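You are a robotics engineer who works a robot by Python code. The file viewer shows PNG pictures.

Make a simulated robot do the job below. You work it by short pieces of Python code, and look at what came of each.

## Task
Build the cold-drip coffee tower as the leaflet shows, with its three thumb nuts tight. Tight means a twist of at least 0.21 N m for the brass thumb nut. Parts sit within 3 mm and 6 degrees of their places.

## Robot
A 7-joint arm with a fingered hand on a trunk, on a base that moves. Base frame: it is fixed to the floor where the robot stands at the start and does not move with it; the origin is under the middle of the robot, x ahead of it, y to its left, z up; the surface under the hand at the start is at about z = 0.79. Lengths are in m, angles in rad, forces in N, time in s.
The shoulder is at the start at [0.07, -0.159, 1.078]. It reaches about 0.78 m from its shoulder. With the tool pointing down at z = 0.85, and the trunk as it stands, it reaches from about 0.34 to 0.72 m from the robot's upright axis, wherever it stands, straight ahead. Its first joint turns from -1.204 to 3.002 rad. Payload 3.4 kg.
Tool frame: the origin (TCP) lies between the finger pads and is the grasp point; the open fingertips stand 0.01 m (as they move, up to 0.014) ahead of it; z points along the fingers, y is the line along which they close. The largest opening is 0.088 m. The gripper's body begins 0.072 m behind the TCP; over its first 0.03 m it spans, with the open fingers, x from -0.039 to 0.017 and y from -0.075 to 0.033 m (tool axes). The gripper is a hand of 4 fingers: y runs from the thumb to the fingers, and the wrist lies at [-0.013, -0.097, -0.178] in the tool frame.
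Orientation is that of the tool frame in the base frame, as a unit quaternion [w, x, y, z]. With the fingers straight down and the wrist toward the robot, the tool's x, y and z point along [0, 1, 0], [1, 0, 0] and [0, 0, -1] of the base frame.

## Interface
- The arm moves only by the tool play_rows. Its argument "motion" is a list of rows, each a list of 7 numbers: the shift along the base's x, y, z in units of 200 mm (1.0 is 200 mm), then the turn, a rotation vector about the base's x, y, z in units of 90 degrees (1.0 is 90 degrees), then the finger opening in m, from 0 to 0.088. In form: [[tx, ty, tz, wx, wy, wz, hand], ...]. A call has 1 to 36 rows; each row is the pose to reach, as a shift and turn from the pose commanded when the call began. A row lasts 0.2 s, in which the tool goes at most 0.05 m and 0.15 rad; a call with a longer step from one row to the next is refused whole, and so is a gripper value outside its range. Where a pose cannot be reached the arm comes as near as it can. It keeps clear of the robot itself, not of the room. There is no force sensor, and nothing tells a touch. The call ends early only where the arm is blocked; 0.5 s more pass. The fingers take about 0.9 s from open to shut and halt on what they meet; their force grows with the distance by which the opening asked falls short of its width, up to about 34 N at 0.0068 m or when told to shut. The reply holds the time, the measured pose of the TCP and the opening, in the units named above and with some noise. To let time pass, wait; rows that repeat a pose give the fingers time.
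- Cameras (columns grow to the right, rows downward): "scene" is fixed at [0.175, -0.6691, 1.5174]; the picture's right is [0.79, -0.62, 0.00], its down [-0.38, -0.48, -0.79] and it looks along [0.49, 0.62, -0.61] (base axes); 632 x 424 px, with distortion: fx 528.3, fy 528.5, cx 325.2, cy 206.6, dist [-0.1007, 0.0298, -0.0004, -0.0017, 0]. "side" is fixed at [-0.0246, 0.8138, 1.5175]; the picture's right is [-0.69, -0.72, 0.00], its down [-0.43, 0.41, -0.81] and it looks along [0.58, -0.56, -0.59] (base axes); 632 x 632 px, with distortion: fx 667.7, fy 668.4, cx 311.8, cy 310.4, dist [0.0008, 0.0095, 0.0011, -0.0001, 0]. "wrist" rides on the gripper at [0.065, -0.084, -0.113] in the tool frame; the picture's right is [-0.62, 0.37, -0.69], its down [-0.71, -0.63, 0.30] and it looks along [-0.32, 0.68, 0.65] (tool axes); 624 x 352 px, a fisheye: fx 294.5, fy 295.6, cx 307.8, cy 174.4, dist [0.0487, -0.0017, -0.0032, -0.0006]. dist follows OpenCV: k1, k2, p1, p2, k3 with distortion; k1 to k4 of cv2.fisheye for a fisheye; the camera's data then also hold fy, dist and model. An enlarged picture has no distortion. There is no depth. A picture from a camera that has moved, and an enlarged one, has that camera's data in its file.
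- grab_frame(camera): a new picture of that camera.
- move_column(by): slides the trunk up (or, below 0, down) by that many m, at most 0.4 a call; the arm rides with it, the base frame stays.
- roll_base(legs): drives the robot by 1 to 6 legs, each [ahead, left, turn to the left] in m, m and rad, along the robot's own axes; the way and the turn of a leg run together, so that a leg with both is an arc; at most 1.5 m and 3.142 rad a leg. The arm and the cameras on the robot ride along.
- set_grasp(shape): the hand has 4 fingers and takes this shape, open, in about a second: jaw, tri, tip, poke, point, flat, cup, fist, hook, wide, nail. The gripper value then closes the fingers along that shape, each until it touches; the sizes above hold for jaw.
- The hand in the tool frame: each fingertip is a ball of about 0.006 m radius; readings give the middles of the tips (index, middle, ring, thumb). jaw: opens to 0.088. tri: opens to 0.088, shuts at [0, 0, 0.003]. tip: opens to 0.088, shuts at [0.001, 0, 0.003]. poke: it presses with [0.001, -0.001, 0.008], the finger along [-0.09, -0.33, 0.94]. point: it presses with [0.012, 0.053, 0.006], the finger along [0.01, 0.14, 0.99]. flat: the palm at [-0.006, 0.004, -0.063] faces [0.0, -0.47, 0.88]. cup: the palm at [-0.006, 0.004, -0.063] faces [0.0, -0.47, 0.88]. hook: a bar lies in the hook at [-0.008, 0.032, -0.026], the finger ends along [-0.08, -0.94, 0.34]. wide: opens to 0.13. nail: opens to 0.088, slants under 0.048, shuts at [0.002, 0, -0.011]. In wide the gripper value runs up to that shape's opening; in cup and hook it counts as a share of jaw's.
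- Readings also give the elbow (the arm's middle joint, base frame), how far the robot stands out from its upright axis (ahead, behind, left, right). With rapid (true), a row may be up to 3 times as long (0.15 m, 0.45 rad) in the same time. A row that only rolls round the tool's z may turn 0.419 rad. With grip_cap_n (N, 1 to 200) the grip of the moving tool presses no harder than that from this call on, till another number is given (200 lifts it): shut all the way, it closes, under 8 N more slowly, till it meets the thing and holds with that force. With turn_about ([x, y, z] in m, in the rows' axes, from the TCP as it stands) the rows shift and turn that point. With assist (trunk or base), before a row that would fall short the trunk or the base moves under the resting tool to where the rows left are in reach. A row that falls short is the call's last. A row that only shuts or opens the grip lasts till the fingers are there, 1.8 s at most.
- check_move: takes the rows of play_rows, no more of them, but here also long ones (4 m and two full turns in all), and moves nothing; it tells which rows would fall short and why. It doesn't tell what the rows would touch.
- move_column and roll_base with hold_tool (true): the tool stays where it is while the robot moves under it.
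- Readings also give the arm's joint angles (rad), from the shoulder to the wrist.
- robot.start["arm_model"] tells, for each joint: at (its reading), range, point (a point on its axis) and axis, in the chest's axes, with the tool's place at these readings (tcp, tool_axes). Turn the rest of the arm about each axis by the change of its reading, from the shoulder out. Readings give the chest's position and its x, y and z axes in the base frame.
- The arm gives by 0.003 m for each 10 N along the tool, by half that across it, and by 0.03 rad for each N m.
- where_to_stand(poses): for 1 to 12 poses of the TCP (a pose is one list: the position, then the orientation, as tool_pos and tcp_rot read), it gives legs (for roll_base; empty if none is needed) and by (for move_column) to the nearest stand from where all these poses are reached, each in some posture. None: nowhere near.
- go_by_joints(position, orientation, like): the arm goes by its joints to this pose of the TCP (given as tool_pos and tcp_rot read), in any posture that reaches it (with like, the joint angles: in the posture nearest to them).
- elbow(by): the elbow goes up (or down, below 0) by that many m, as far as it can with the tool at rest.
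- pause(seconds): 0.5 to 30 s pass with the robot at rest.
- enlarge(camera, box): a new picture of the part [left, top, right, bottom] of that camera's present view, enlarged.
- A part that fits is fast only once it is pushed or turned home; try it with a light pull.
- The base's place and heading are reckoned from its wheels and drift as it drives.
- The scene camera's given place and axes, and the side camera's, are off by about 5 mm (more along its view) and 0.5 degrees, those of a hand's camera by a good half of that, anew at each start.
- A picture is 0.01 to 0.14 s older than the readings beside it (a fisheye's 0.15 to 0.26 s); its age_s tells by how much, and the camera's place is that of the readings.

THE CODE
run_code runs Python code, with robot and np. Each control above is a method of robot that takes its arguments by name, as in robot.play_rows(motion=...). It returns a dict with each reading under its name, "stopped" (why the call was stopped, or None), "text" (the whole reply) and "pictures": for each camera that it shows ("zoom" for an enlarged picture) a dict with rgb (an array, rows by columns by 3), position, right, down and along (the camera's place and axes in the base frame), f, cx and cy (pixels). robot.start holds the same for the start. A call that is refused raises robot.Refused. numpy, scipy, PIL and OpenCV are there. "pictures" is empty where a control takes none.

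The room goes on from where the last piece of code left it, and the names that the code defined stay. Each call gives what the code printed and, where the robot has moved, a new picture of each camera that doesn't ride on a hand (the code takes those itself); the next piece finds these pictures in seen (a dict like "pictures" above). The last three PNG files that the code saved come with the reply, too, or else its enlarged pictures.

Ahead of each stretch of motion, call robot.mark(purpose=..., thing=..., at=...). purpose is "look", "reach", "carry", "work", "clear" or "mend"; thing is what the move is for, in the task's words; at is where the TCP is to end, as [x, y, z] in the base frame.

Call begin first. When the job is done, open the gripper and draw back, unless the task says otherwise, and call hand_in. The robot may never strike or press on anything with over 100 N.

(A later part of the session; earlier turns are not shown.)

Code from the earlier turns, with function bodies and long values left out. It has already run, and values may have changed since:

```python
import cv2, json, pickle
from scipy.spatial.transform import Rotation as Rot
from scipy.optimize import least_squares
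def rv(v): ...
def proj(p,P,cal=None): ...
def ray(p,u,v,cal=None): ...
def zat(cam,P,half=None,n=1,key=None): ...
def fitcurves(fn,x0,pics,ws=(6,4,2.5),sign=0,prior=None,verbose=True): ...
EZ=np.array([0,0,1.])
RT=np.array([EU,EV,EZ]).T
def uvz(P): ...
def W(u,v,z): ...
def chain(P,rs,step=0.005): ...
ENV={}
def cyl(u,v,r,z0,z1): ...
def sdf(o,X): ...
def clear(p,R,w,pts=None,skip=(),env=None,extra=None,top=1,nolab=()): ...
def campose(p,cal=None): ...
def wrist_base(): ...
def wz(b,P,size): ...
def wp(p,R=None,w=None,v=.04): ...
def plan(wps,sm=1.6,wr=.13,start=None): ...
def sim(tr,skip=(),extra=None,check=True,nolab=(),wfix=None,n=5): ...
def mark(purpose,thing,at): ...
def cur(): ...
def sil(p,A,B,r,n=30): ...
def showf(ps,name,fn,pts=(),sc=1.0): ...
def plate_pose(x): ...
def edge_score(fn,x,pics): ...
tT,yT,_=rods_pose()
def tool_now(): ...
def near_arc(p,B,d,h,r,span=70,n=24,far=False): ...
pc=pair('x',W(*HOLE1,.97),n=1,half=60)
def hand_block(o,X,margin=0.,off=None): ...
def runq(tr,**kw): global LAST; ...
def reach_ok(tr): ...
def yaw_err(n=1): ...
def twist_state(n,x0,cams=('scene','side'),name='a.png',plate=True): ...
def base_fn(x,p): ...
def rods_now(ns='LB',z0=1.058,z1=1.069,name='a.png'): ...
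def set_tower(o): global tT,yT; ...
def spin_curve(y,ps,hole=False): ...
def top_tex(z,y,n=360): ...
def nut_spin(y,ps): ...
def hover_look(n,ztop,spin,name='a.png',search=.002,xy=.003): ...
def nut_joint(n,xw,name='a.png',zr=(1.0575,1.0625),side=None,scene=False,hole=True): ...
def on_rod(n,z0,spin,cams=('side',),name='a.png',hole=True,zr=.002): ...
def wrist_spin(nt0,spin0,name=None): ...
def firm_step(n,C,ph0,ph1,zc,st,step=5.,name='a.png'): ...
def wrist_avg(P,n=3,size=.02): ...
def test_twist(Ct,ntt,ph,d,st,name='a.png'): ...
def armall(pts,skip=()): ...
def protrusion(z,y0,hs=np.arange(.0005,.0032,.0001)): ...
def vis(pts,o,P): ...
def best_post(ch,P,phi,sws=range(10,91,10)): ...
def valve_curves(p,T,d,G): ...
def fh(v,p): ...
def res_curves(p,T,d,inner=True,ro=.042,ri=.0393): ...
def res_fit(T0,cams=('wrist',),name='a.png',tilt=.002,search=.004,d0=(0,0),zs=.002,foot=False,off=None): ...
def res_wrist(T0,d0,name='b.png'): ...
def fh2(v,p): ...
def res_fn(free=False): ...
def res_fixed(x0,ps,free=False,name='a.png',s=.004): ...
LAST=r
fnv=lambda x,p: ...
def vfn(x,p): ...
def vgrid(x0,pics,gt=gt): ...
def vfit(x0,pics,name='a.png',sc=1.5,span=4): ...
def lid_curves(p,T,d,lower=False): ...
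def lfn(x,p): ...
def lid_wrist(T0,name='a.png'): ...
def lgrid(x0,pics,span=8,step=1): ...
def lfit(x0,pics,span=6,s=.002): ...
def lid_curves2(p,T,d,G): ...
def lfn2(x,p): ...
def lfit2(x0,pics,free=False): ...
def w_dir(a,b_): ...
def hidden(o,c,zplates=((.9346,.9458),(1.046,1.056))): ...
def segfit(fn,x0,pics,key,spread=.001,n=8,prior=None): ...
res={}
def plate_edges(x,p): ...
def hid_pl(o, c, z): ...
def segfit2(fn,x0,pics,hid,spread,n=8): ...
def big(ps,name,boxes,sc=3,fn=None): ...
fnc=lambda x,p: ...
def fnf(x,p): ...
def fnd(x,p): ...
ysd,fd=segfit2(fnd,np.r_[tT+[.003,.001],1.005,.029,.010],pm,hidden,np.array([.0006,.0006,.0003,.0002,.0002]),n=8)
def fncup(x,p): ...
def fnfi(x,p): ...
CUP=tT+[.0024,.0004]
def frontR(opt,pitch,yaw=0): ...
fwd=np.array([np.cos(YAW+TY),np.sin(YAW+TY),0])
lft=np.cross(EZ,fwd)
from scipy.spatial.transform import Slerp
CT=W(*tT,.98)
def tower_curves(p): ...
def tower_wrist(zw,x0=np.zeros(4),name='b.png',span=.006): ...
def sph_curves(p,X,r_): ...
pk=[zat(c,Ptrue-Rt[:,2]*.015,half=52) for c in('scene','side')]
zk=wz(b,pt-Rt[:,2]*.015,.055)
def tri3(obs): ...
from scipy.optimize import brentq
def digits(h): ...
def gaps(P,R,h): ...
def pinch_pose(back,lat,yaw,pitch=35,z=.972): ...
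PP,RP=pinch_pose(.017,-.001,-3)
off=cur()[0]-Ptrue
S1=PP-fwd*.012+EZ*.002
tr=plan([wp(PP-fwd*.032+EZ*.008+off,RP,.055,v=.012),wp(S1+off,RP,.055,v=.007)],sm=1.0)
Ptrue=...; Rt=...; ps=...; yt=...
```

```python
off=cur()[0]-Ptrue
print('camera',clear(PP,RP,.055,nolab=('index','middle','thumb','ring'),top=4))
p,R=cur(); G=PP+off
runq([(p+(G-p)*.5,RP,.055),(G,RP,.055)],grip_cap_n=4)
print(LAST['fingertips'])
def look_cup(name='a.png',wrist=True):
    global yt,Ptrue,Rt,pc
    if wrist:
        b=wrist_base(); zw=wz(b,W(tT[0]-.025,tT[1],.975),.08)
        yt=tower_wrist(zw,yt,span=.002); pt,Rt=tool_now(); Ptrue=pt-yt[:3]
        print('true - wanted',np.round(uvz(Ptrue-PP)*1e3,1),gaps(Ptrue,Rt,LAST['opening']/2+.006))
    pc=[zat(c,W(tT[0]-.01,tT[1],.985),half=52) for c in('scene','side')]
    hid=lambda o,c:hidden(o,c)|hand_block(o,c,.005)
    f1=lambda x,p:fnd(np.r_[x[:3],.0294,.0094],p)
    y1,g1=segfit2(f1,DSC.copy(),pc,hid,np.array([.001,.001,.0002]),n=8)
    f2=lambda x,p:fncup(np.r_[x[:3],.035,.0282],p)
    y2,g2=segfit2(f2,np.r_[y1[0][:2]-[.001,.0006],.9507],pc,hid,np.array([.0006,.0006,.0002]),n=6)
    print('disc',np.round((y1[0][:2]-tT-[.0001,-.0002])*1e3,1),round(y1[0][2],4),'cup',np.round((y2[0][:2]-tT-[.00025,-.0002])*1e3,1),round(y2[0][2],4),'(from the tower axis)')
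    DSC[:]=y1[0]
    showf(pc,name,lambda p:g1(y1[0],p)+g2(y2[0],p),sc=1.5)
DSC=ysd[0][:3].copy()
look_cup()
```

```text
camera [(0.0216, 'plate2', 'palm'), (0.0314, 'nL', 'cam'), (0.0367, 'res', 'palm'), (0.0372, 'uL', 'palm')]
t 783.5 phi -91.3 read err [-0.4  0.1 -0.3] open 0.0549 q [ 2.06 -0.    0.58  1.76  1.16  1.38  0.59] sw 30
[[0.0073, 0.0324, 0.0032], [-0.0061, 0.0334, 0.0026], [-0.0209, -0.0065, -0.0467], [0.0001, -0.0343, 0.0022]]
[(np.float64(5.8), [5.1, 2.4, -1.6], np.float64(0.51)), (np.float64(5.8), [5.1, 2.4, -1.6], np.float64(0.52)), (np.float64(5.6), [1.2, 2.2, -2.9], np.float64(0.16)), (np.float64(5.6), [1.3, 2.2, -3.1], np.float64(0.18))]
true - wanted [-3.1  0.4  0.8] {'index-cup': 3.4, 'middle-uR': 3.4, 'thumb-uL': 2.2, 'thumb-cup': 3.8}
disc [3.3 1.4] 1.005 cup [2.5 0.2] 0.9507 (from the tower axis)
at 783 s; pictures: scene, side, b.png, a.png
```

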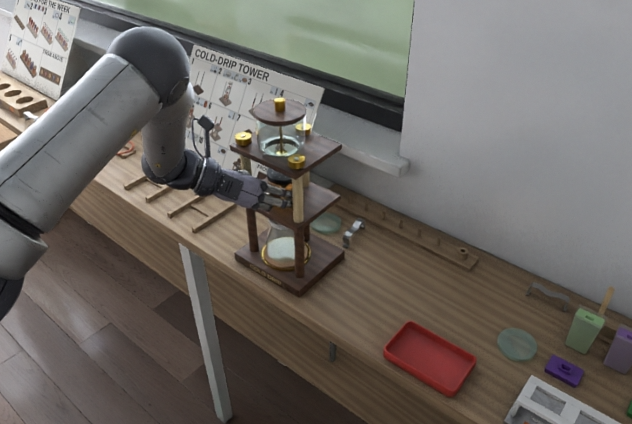

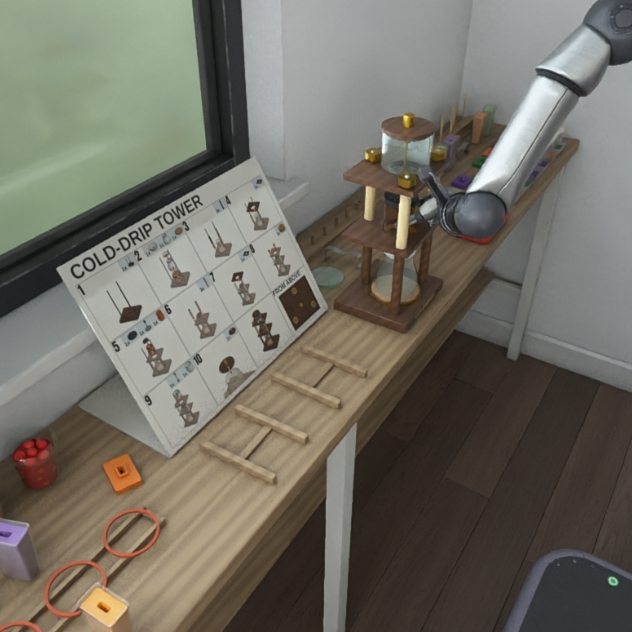

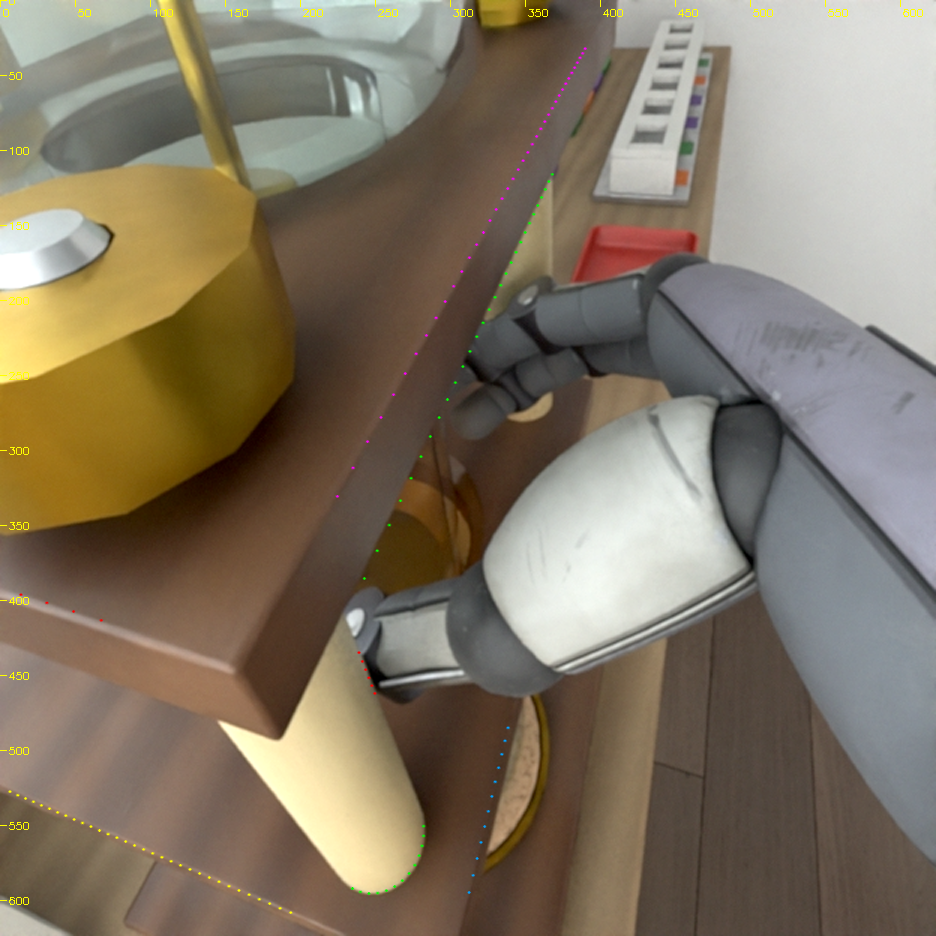

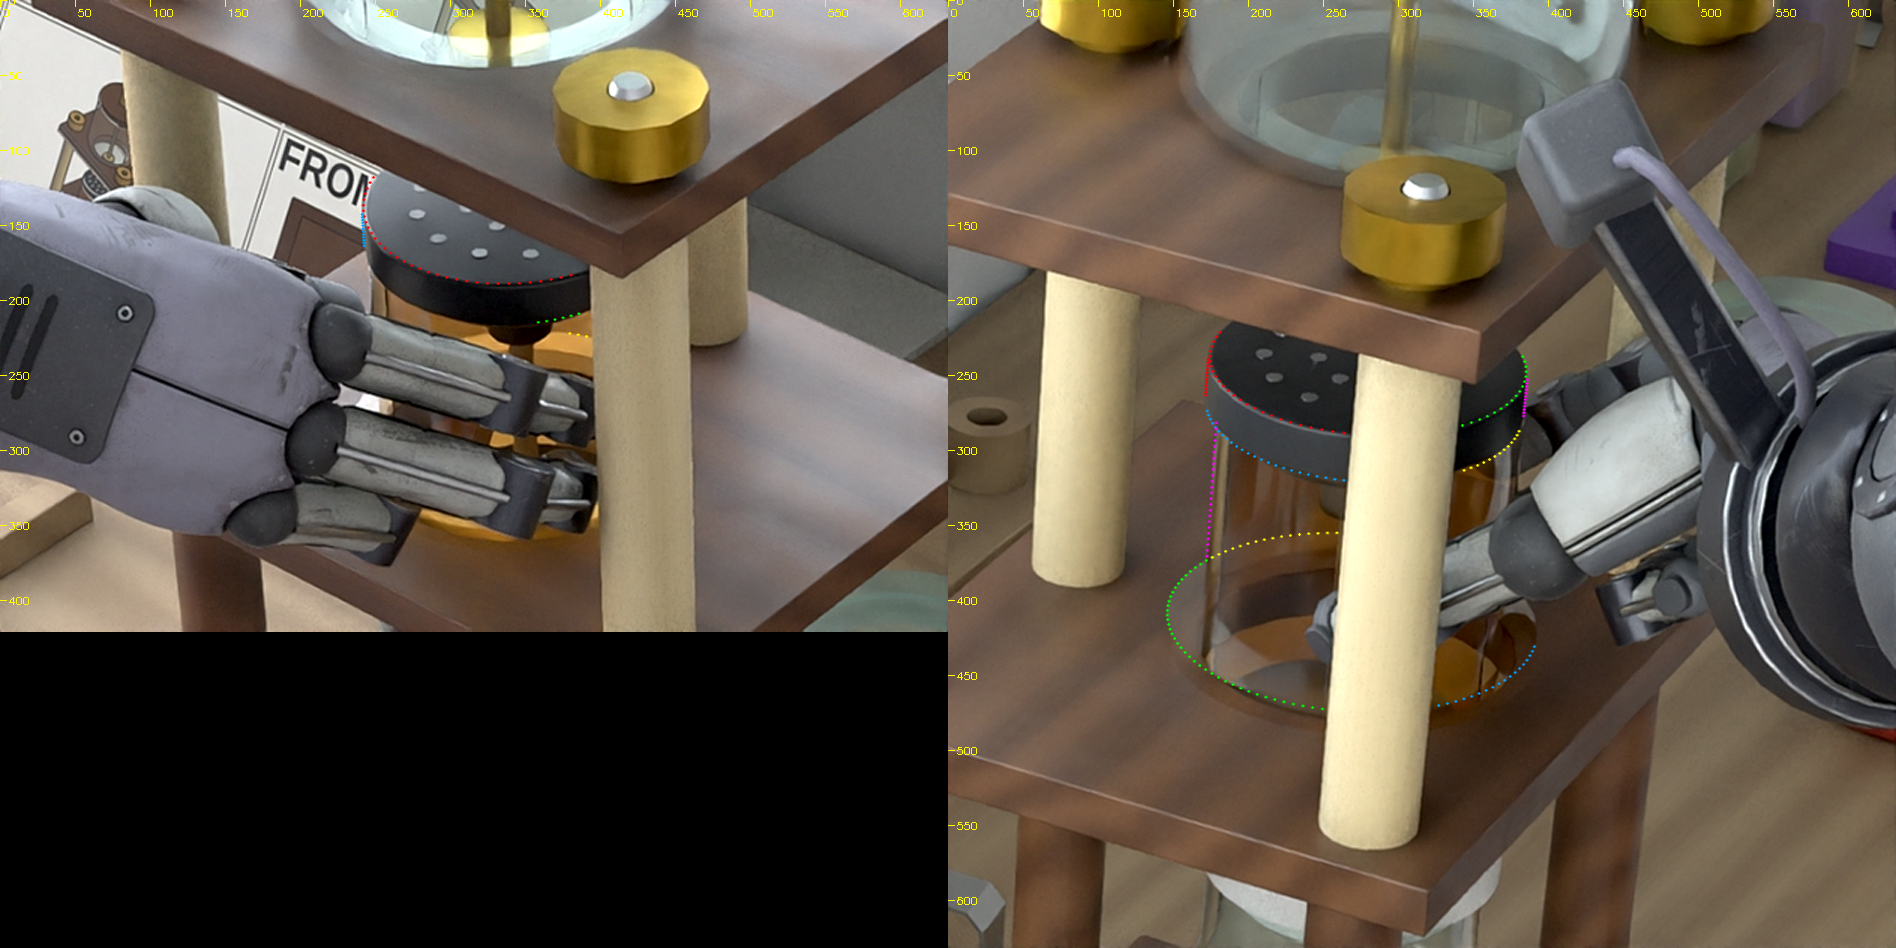

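```python
def track(pa,pb_,uv,Xapprox,h=22,s=30):
    """pixel in pa -> pixel in pb_ by template matching"""
    o,d=ray(pa,*uv); X=o+d*((Xapprox-o)@d); u0=proj(pb_,[X])[0]
    ga=cv2.cvtColor(pa['rgb'],cv2.COLOR_RGB2GRAY).astype(np.float32); gb=cv2.cvtColor(pb_['rgb'],cv2.COLOR_RGB2GRAY).astype(np.float32)
    T=cv2.getRectSubPix(ga,(2*h+1,2*h+1),tuple(map(float,uv))); I=cv2.getRectSubPix(gb,(2*(h+s)+1,2*(h+s)+1),tuple(map(float,u0)))
    m=cv2.matchTemplate(I,T,cv2.TM_CCOEFF_NORMED); j,i=np.unravel_index(m.argmax(),m.shape)
    sub=lambda a,b_,c:.5*(a-c)/(a-2*b_+c)
    di=sub(*m[j,i-1:i+2]) if 0<i<2*s else 0; dj=sub(*m[j-1:j+2,i]) if 0<j<2*s else 0
    return X,u0+[i+di-s,j+dj-s],float(m.max())
def hand_shift(psa,psb,feats,s=45):
    obs=[]
    for ci,uv,Xa in feats:
        X,u1,sc=track(psa[ci],psb[ci],uv,Xa,s=s); obs.append((ci,X,u1,sc))
    r_=least_squares(lambda t:np.concatenate([proj(psb[ci],[X+t])[0]-u1 for ci,X,u1,sc in obs]),np.zeros(3),x_scale=1e-3,loss='soft_l1')
    print('shift',np.round(uvz(r_.x)*1e3,1),'res',np.round(r_.fun,1),[round(o[3],2) for o in obs]); return r_.x
P_S1=S1+w_dir(.0003,-.0004)-EZ*.0006
TW=lambda P,x:P+RP@np.array(x)
feats=[(0,(116/1.5,313/1.5),TW(P_S1,(0,.0,-.11))),(0,(335/1.5,342/1.5),TW(P_S1,(.009,.025,-.066))),(0,(308/1.5,440/1.5),TW(P_S1,(-.009,.033,-.064))),
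       (1,((1540-948)/1.5,545/1.5),TW(P_S1,(.001,-.045,-.043))),(1,((1635-948)/1.5,145/1.5),TW(P_S1,(.07,-.1,-.135))),(1,((1680-948)/1.5,580/1.5),TW(P_S1,(-.021,-.006,-.047)))]
sh=hand_shift(ps,pc,feats)
Ptrue=P_S1+sh; print('true - wanted',np.round(uvz(Ptrue-PP)*1e3,1),gaps(Ptrue,RP,.0335))
```

```text
shift [11.2  1.1 -1.6] res [ 0.3  0.2 -0.3 -0.3  0.1 -0.   0.7  0.3 -1.4 -0.1  0.5 -0.1] [0.97, 0.89, 0.95, 0.99, 0.94, 0.93]
true - wanted [-0.5  0.4 -0.2] {'index-cup': 2.3, 'middle-uR': 2.8, 'middle-cup': 5.8, 'thumb-uL': 1.9, 'thumb-cup': 2.6}
at 783 s; pictures: none, as the robot has not moved
```

```python
p,R=cur(); pc0=pc
runq([(p,R,0.0)],grip_cap_n=4); print(LAST['fingertips'])
look_cup(wrist=False); pc1=pc
```

```text
t 784.7 phi -91.4 read err [-0.9 -0.1  0.1] open 0.0438 q [ 2.06 -0.    0.58  1.76  1.16  1.38  0.59] sw 30
[[0.0078, 0.0303, 0.003], [-0.007, 0.0259, 0.0029], [-0.0216, -0.0066, -0.0492], [-0.0001, -0.029, 0.0038]]
disc [3.3 1.9] 1.0049 cup [2.4 1.1] 0.9507 (from the tower axis)
at 785 s; pictures: scene, side, a.png
```

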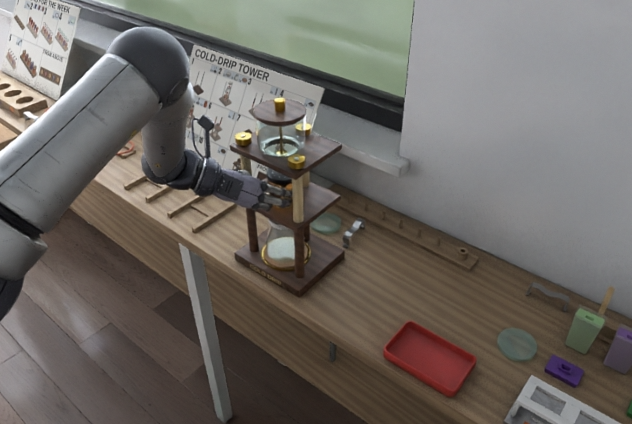

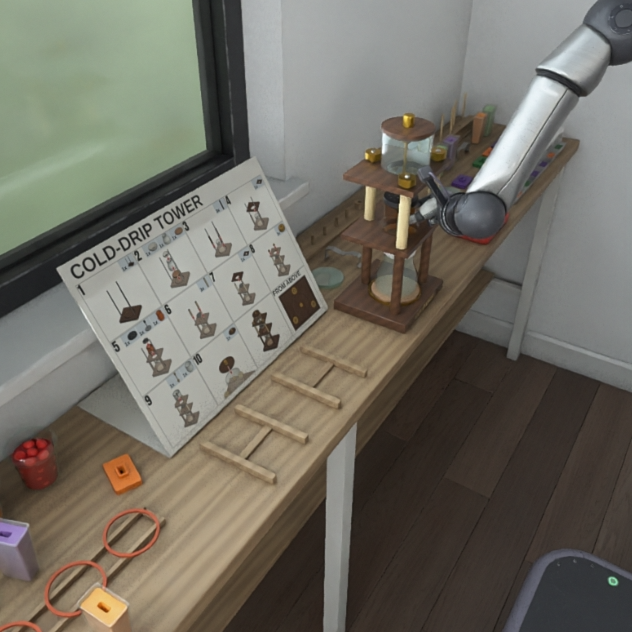

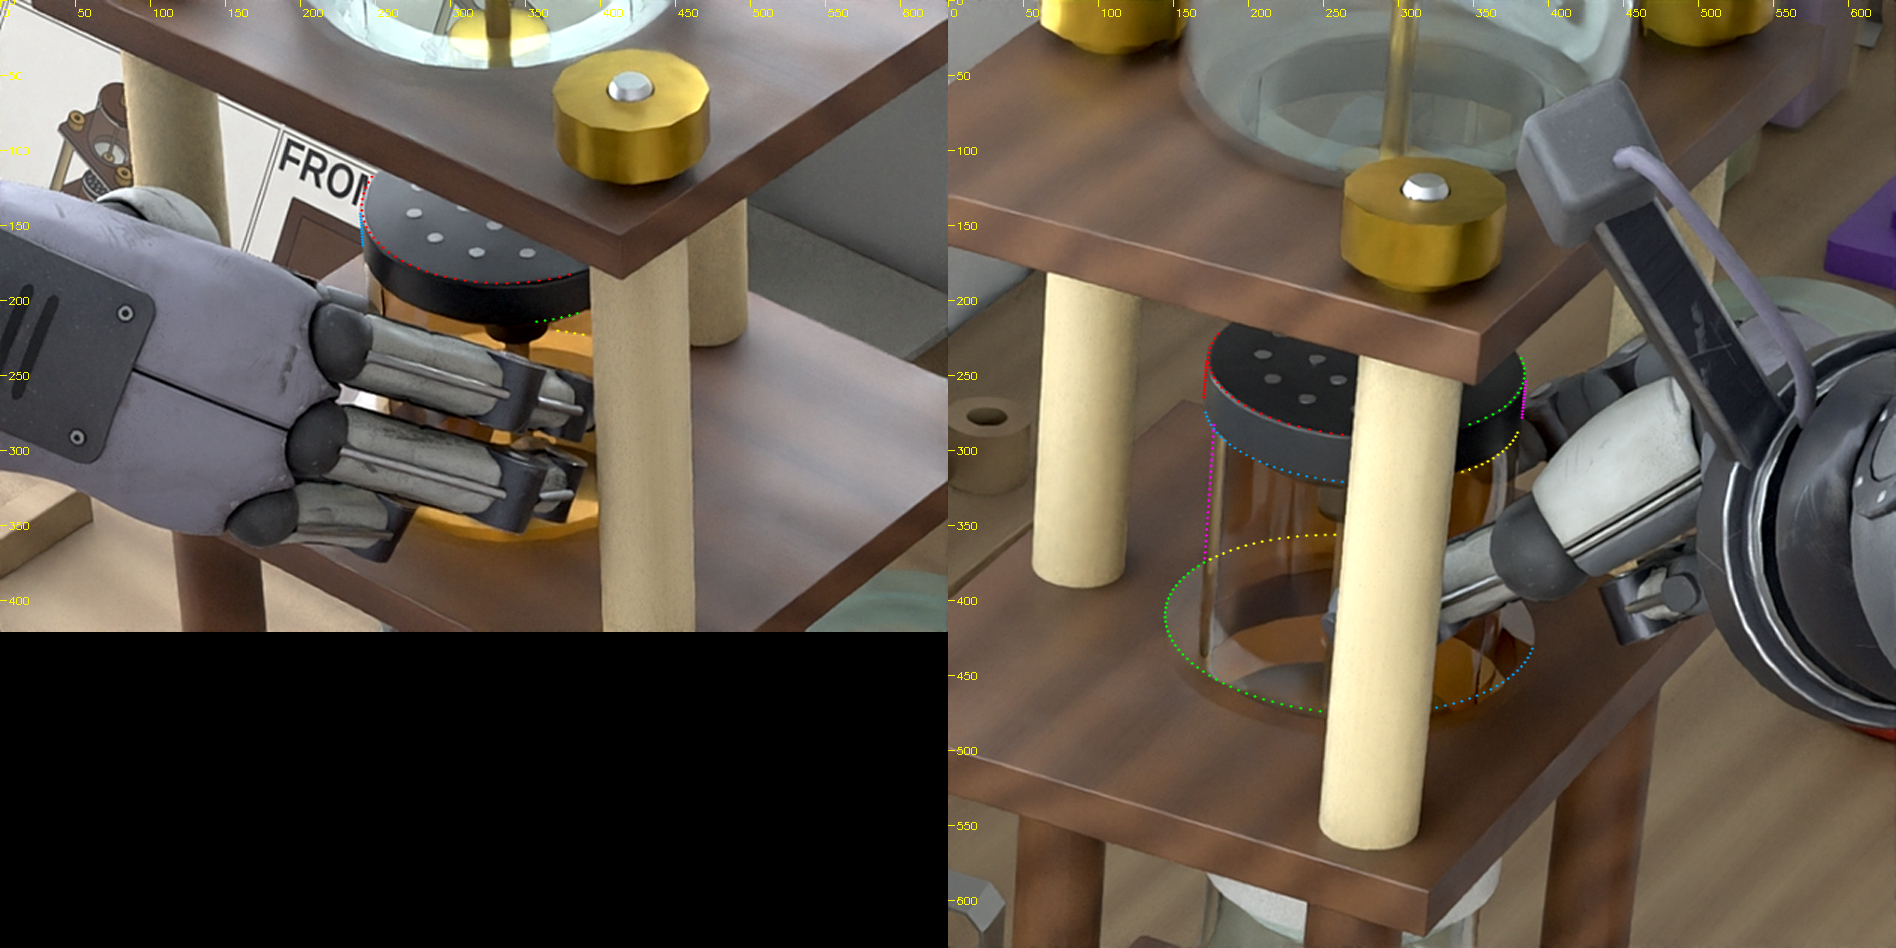

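```python
p,R=cur(); d=w_dir(-.0030,-.0014)
mark('mend','amber cup',p+d)
runq([(p+d*.5,R,0.),(p+d,R,0.)],grip_cap_n=4); print(LAST['fingertips'])
DSC[:2]+=[-.002,-.001]
look_cup(wrist=False); pc2=pc
```

```text
t 785.7 phi -91.3 read err [ 0.  -0.1 -0.1] open 0.0411 q [ 2.06 -0.    0.58  1.77  1.16  1.38  0.6 ] sw 30
[[0.0075, 0.0294, 0.0041], [-0.0072, 0.0228, 0.003], [-0.0207, -0.0049, -0.0519], [0.0001, -0.0268, 0.0028]]
disc [2.8 2. ] 1.005 cup [2.3 1.1] 0.9507 (from the tower axis)
at 786 s; pictures: scene, side, a.png
```

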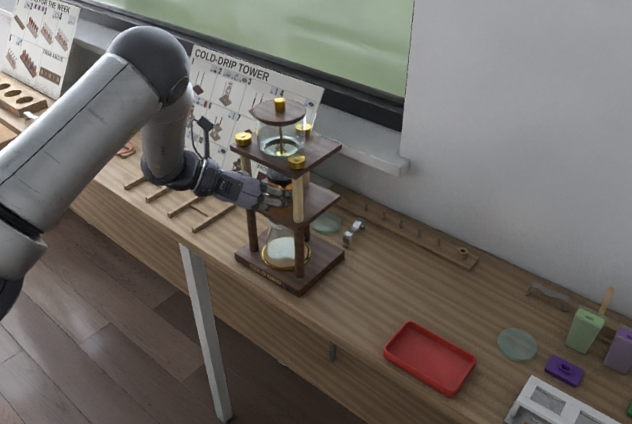

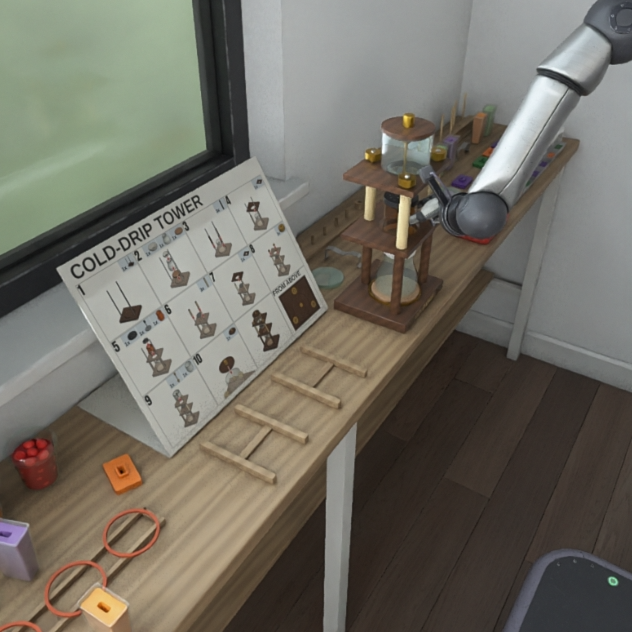

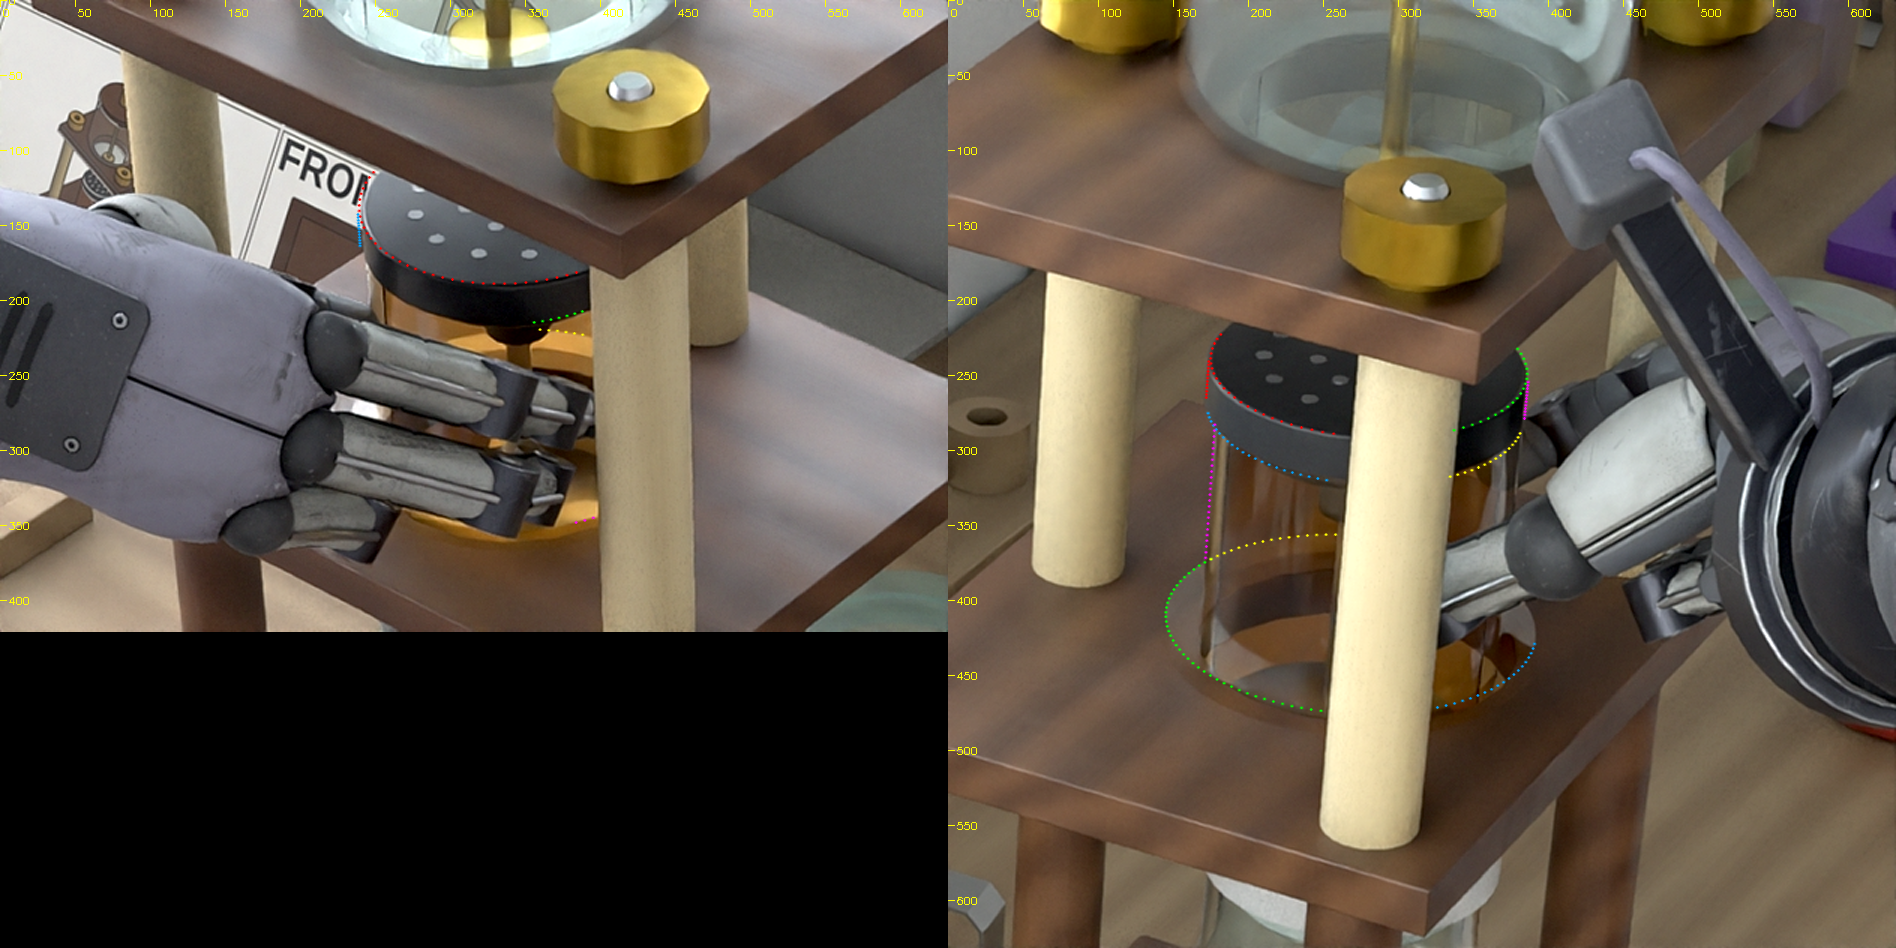

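```python
feats2=[(0,(125/1.5,313/1.5),TW(Ptrue,(0,.0,-.11))),(0,(340/1.5,342/1.5),TW(Ptrue,(.009,.025,-.066))),(0,(315/1.5,440/1.5),TW(Ptrue,(-.009,.033,-.064))),
       (1,((1622-948)/1.5,157/1.5),TW(Ptrue,(.07,-.1,-.135))),(1,((1700-948)/1.5,470/1.5),TW(Ptrue,(0,-.06,-.10)))]
P_A=Ptrue.copy(); sh=hand_shift(pc0,pc2,feats2,s=25); Ptrue=P_A+sh
def disc_shift(pa,pb_):
    obs=[(0,(478/1.5,240/1.5),W(*CUP,1.005)),(1,((1295-948)/1.5,375/1.5),W(*CUP,1.005))]; o2=[]
    for ci,uv,Xa in obs: o2.append((ci,)+track(pa[ci],pb_[ci],uv,Xa,h=24 if ci else 20,s=18))
    r_=least_squares(lambda t:np.concatenate([proj(pb_[ci],[X+t])[0]-u1 for ci,X,u1,sc in o2]),np.zeros(3),x_scale=1e-3)
    print('disc moved',np.round(uvz(r_.x)*1e3,1),np.round(r_.fun,1),[round(o[3],2) for o in o2]); return uvz(r_.x)
ds=disc_shift(pc0,pc2)
CUP=tT+[.0024,.0004]+ds[:2]
ENV['cup']=cyl(*CUP,.0285,.9507,.9955); ENV['cupfl']=cyl(*CUP,.035,.946,.9507); ENV['disc']=cyl(*(tT+[.0034,.001]+ds[:2]),.0294,.9955,1.005)
_dg={}
def dg(h):
    k=round(h,4)
    if k not in _dg: _dg[k]=digits(k)
    return _dg[k]
def gaps2(P,R,h,lim=.006):
    out={}
    for nm,S in dg(h).items():
        X=(S[:,:3]@R.T+P)@RT
        for k in('uL','uR','cup','disc','cupfl'):
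            d=float((sdf(ENV[k],X)-S[:,3]).min())
            if d<lim: out[nm+'-'+k]=round(d*1e3,1)
    return out
def pinch_pose2(back,lat,yaw,pitch,roll,z):
    f=rv([0,0,np.radians(yaw)])@fwd; l=np.cross(EZ,f); R=frontR(1,pitch,yaw); R=rv(R[:,2]*np.radians(roll))@R
    return W(*CUP,z)-f*back+l*lat-R@np.array([0,0,.0033]),R
def alphas(P,R,h):
    t=np.array([[.0067,h,.003],[-.0073,h,.0035],[.0004,-h,.0035]])@R.T+P; d=t-W(*CUP,0); a=np.arctan2(d@lft,d@fwd); a=np.degrees(a)%360
    return dict(thumb_index=round((180-(a[0]-a[2]))/2,1),thumb_mid=round((180-(a[1]-a[2]))/2,1),z=np.round(t[:,2],3).tolist())
from scipy.optimize import minimize
for roll in (0,10,15,20):
    for back in (.008,.011):
        best=None
        for h in np.arange(.034,.0401,.001):
            def cost(x):
                P_,R_=pinch_pose2(back,x[0]*1e-3,x[1],35,roll,.974); g_=gaps2(P_,R_,h,1); return -min(g_.values())
            bb=min((cost([a,b_]),a,b_) for a in np.arange(-3,2.1,.5) for b_ in np.arange(-8,5,2))
            if best is None or bb[0]<best[0]: best=(*bb,h)
        P_,R_=pinch_pose2(back,best[1]*1e-3,best[2],35,roll,.974)
        print(roll,back,np.round(best,3),gaps2(P_,R_,best[3],.004),alphas(P_,R_,best[3]-.002),clear(P_,R_,.056,nolab=('index','middle','thumb'),top=2))
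```

```text
shift [-2.2 -1.1  0.1] res [ 0.2  0.1  0.1  0.  -0.6  0.3 -0.3 -0.1  0.1 -0.3] [0.94, 0.91, 0.91, 0.98, 0.96]
disc moved [-0.1  0.2 -0.2] [-0.1  0.1 -0.1 -0.1] [0.96, 0.97]
0 0.008 [ 0.1   -0.5   -4.     0.034] {'index-cup': 0.3, 'middle-uR': 0.8, 'middle-cup': 2.0, 'thumb-uL': 0.0, 'thumb-cup': -0.1} {'thumb_index': np.float64(10.6), 'thumb_mid': np.float64(16.9), 'z': [0.98, 0.968, 0.974]} [(0.0138, 'plate2', 'palm'), (0.0155, 'cup', 'ring')]
0 0.011 [-0.3    0.    -2.     0.034] {'index-cup': 0.3, 'middle-uR': 0.6, 'middle-cup': 2.7, 'thumb-uL': 1.0, 'thumb-cup': 1.1} {'thumb_index': np.float64(15.7), 'thumb_mid': np.float64(21.7), 'z': [0.98, 0.968, 0.974]} [(0.0159, 'plate2', 'palm'), (0.0184, 'cup', 'ring')]
10 0.008 [-1.     1.     0.     0.035] {'index-cup': 1.0, 'middle-uR': 1.9, 'middle-cup': 1.2, 'thumb-uL': 1.1, 'thumb-cup': 1.1} {'thumb_index': np.float64(10.4), 'thumb_mid': np.float64(17.1), 'z': [0.975, 0.963, 0.979]} [(0.0131, 'plate2', 'palm'), (0.0155, 'cup', 'ring')]
10 0.011 [-1.3    1.5    2.     0.035] {'index-cup': 1.3, 'middle-uR': 1.5, 'middle-cup': 2.2, 'thumb-uL': 1.8, 'thumb-cup': 2.1} {'thumb_index': np.float64(15.3), 'thumb_mid': np.float64(21.9), 'z': [0.975, 0.963, 0.979]} [(0.0159, 'plate2', 'palm'), (0.0185, 'cup', 'ring')]
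15 0.008 [-1.4    1.5    2.     0.037] {'index-cup': 2.8, 'middle-uR': 1.8, 'middle-cup': 2.2, 'middle-cupfl': 3.7, 'thumb-uL': 1.4, 'thumb-cup': 2.7} {'thumb_index': np.float64(9.9), 'thumb_mid': np.float64(16.6), 'z': [0.972, 0.961, 0.982]} [(0.0122, 'plate2', 'palm'), (0.0155, 'cup', 'ring')]
15 0.011 [-2.     1.5    2.     0.036] {'index-cup': 2.8, 'middle-uR': 3.0, 'middle-cup': 2.8, 'thumb-uL': 2.0, 'thumb-cup': 2.1} {'thumb_index': np.float64(15.0), 'thumb_mid': np.float64(21.7), 'z': [0.972, 0.961, 0.981]} [(0.0151, 'plate2', 'palm'), (0.0185, 'cup', 'ring')]
20 0.008 [-2.   -0.5   0.    0.04] {'middle-uR': 2.0, 'middle-cupfl': 2.5, 'thumb-uL': 2.1, 'thumb-cup': 2.5} {'thumb_index': np.float64(8.9), 'thumb_mid': np.float64(15.0), 'z': [0.969, 0.958, 0.985]} [(0.0097, 'plate2', 'palm'), (0.0154, 'cup', 'ring')]
20 0.011 [-2.4    0.5    2.     0.039] {'middle-uR': 2.6, 'middle-cupfl': 2.6, 'thumb-uL': 2.4, 'thumb-cup': 2.6} {'thumb_index': np.float64(13.8), 'thumb_mid': np.float64(20.1), 'z': [0.969, 0.958, 0.985]} [(0.0135, 'plate2', 'palm'), (0.0185, 'cup', 'ring')]
at 786 s; pictures: none, as the robot has not moved
```

```python
def tower_wrist2(zw,x0,name='b.png',span=.002):
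    o,_=campose(zw); o=o-x0[:3]; keep=[]; cs=[]
    c=ENV['uL'][1]; sh_=dict(zw); 
    for k in 'LR':
        c=ENV['u'+k][1]; A=W(*c,.948)+x0[:3]; B=W(*c,1.04)+x0[:3]
        cs+=[(s_-x0[:3],1) for s_ in sil(zw,A,B,.009,60)]+[(near_arc(zw,W(*c,.9461)+x0[:3],EZ,0,.009,span=80,n=24)-x0[:3],1)]
    for nm in('plate1','plate2'):
        P,Rp=plate_pose(np.r_[res[nm],0,0]); L=lambda a,b_,n=60:np.linspace(a,b_,n)@Rp.T+P
        cs+=[(L([-.048,.075,0],[.0,.075,0]),nm=='plate1')]
        if nm=='plate2': cs+=[(L([-.048,.075,-.010],[.0,.075,-.010]),0),(L([-.05,-.07,-.010],[-.05,.073,-.010]),0),(L([-.05,.03,0],[-.05,.073,0],30),0),(L([-.05,.075,-.001],[-.05,.075,-.009],14),0)]
        else: cs+=[(L([-.05,-.07,0],[-.05,.073,0]),1)]
    O=uvz(o); P2,Rp2=plate_pose(np.r_[res['plate2'],0,0])
    for c,hid in cs:
        uv=proj(zw,c+x0[:3]); H_,W_=zw['rgb'].shape[:2]; v=(uv[:,0]>12)&(uv[:,0]<W_-12)&(uv[:,1]>12)&(uv[:,1]<H_-12)
        v&=~hand_block(o+x0[:3],c+x0[:3],.003)
        if hid:
            for z in(1.0463,1.0563):
                t=(z-c[:,2])/(o[2]-c[:,2]); X=(c+(o-c)*t[:,None]-P2)@Rp2; v&=~((X[:,0]>-.0515)&(X[:,1]<.0765))
        k=0
        while k<len(c):
            j=k
            while j<len(c) and v[j]: j+=1
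            if j-k>=4: keep.append(c[k:j])
            k=j+1
    fn=lambda x,p:[(c-CT)@rv(x[3:6]).T+CT+x[:3] for c in keep]
    gg=np.arange(-span,span+1e-5,.001); x0=np.r_[x0[:3],0,0,0]; best=sorted([(edge_score(fn,x0+[a,b_,c,0,0,0],[zw]),a,b_,c) for a in gg for b_ in gg for c in gg],reverse=True); out=[]
    for s_,a,b_,c in best[:6]:
        y=fitcurves(fn,x0+[a,b_,c,0,0,0],[zw],ws=(6,4,3,2),verbose=False,prior=lambda y:y[3:]*600); out.append((edge_score(fn,y,[zw]),tuple(y)))
    out.sort(reverse=True); y=np.array(out[0][1]); print([(round(s_,1),np.round(uvz(np.array(a[:3]))*1e3,1).tolist(),np.round(np.degrees(a[3:]),2).tolist()) for s_,a in out[:4]])
    if name: showf([zw],name,lambda p:fn(y,p),sc=1.5)
    return y
pt,Rt=tool_now(); print('expected',np.round(uvz(pt-Ptrue)*1e3,1))
b=wrist_base(); zw=wz(b,W(tT[0]-.035,tT[1]+.03,.995),.075)
yt=tower_wrist2(zw,np.r_[pt-Ptrue,0,0,0])
P2_,R2_=pinch_pose2(.010,.0012,1.5,35,15,.9745)
sl2=Slerp([0,1],Rot.from_matrix([RP,R2_]))
MID,_=pinch_pose2(.021,.0012,1.5,35,15,.9745)
for t,h in((0,.0335),(.33,.0345),(.66,.0355),(1,.0365)): print(t,gaps2(Ptrue+(MID-Ptrue)*t,sl2(t).as_matrix(),h,.005))
for t in(.5,1): print(gaps2(MID+(P2_-MID)*t,R2_,.0365,.005))
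print(alphas(P2_,R2_,.034),clear(P2_,R2_,.06,nolab=('index','middle','thumb'),top=5))
```

```text
expected [ 1.3  2.7 -0.1]
[(np.float64(20.2), [0.1, 1.3, -1.3], [-0.32, 0.1, -0.01]), (np.float64(20.2), [0.1, 1.3, -1.3], [-0.32, 0.1, -0.01]), (np.float64(20.0), [0.2, 1.3, -1.7], [-0.31, 0.18, 0.07]), (np.float64(20.0), [0.2, 1.4, -1.5], [-0.31, 0.13, 0.11])]
0 {'index-cup': 4.4, 'middle-uR': 2.3, 'thumb-uL': 3.1, 'thumb-cup': 2.4}
0.33 {'middle-uR': 2.9, 'thumb-uL': 2.5, 'thumb-cup': 3.4}
0.66 {'middle-uR': 3.8, 'thumb-uL': 2.0, 'thumb-cup': 4.3}
1 {'thumb-uL': 1.8, 'thumb-cup': 4.9}
{'middle-uR': 3.8, 'thumb-uL': 1.8, 'thumb-cup': 3.1}
{'index-cup': 3.2, 'middle-uR': 2.6, 'middle-cup': 3.0, 'middle-cupfl': 4.5, 'thumb-uL': 1.7, 'thumb-cup': 2.1}
{'thumb_index': np.float64(13.4), 'thumb_mid': np.float64(20.1), 'z': [0.973, 0.961, 0.982]} [(0.0138, 'plate2', 'palm'), (0.0175, 'cup', 'ring'), (0.0199, 'plate1', 'ring'), (0.0221, 'cupfl', 'ring'), (0.0243, 'nL', 'palm')]
at 786 s; pictures: b.png
```

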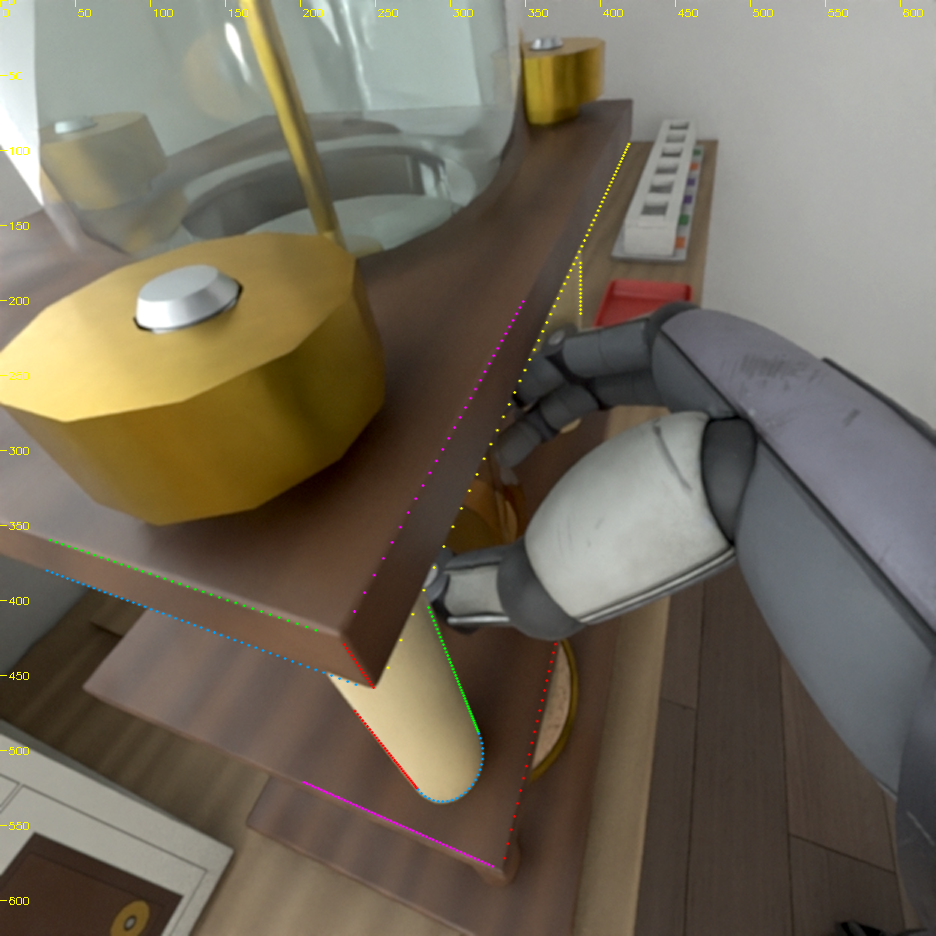

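```python
p,R=cur(); off=p-Ptrue; print(np.round(uvz(off)*1e3,1)); yt0=yt.copy(); e0=pt-yt[:3]-Ptrue
mark('mend','amber cup',P2_)
runq([(p,R,.055)],grip_cap_n=4)
tr=[(Ptrue+(MID-Ptrue)*t+off,sl2(t).as_matrix(),w_) for t,w_ in((.3,.055),(.65,.055),(1,.061))]
if reach_ok(tr):
    runq(tr,grip_cap_n=4); print(LAST['fingertips'])
    pt,Rt=tool_now(); b=wrist_base(); zw=wz(b,W(tT[0]-.035,tT[1]+.03,.995),.075)
    yt=tower_wrist2(zw,yt0); Pw=pt-yt[:3]-e0
    print('wrist: true - wanted',np.round(uvz(Pw-MID)*1e3,1),'readings:',np.round(uvz(pt-cur()[0])*1e3,1),'turn',np.round(np.degrees(Rot.from_matrix(Rt@R2_.T).as_rotvec()),2))
    pc3=[zat(c,W(tT[0]-.01,tT[1],.985),half=52) for c in('scene','side')]
    ds=disc_shift(pc0,pc3)
    def dig_curves(p,P,R,h):
        out=[]
        for nm,S in dg(h).items():
            idx=[0,len(S)-1]+[i for i in range(1,len(S)-1) if np.linalg.norm((S[i+1,:3]-S[i,:3])/ (np.linalg.norm(S[i+1,:3]-S[i,:3])+1e-9)-(S[i,:3]-S[i-1,:3])/(np.linalg.norm(S[i,:3]-S[i-1,:3])+1e-9))>.08]
            out+=sph_curves(p,S[idx,:3]@R.T+P,S[idx,3])
        return out
    showf(pc3,'a.png',lambda p:dig_curves(p,MID,R2_,.0365),sc=1.5)
    showf(pc0,'c.png',lambda p:dig_curves(p,P_A,RP,.0335),sc=1.5)
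```

```text
[ 1.9  3.1 -0.1]
t 787.0 phi -91.4 read err [ 0.5 -0.4  0. ] open 0.055 q [ 2.06 -0.    0.58  1.77  1.16  1.38  0.6 ] sw 30
t 788.2 phi -95.3 read err [ 0.1  0.8 -0.5] open 0.0595 q [2.09 0.1  0.64 1.8  1.19 1.3  0.67] sw 35
[[0.0075, 0.0362, 0.0042], [-0.0071, 0.0358, 0.0039], [-0.0208, -0.0055, -0.0471], [0.0002, -0.0371, 0.0014]]
[(np.float64(12.1), [0.8, 2.1, -1.1], [0.29, 0.35, 0.03]), (np.float64(12.1), [0.8, 2.1, -1.1], [0.29, 0.35, 0.02]), (np.float64(12.1), [0.8, 2.1, -1.0], [0.29, 0.34, 0.03]), (np.float64(12.1), [0.8, 2.1, -1.1], [0.28, 0.35, 0.02])]
wrist: true - wanted [-0.6 -1.3 -1.5] readings: [-0.5 -1.  -1.3] turn [ 0.02 -0.04  0.38]
disc moved [-0.   0.1 -0. ] [-0.  0. -0. -0.] [0.99, 0.95]
at 788 s; pictures: scene, side, b.png, a.png, c.png
```

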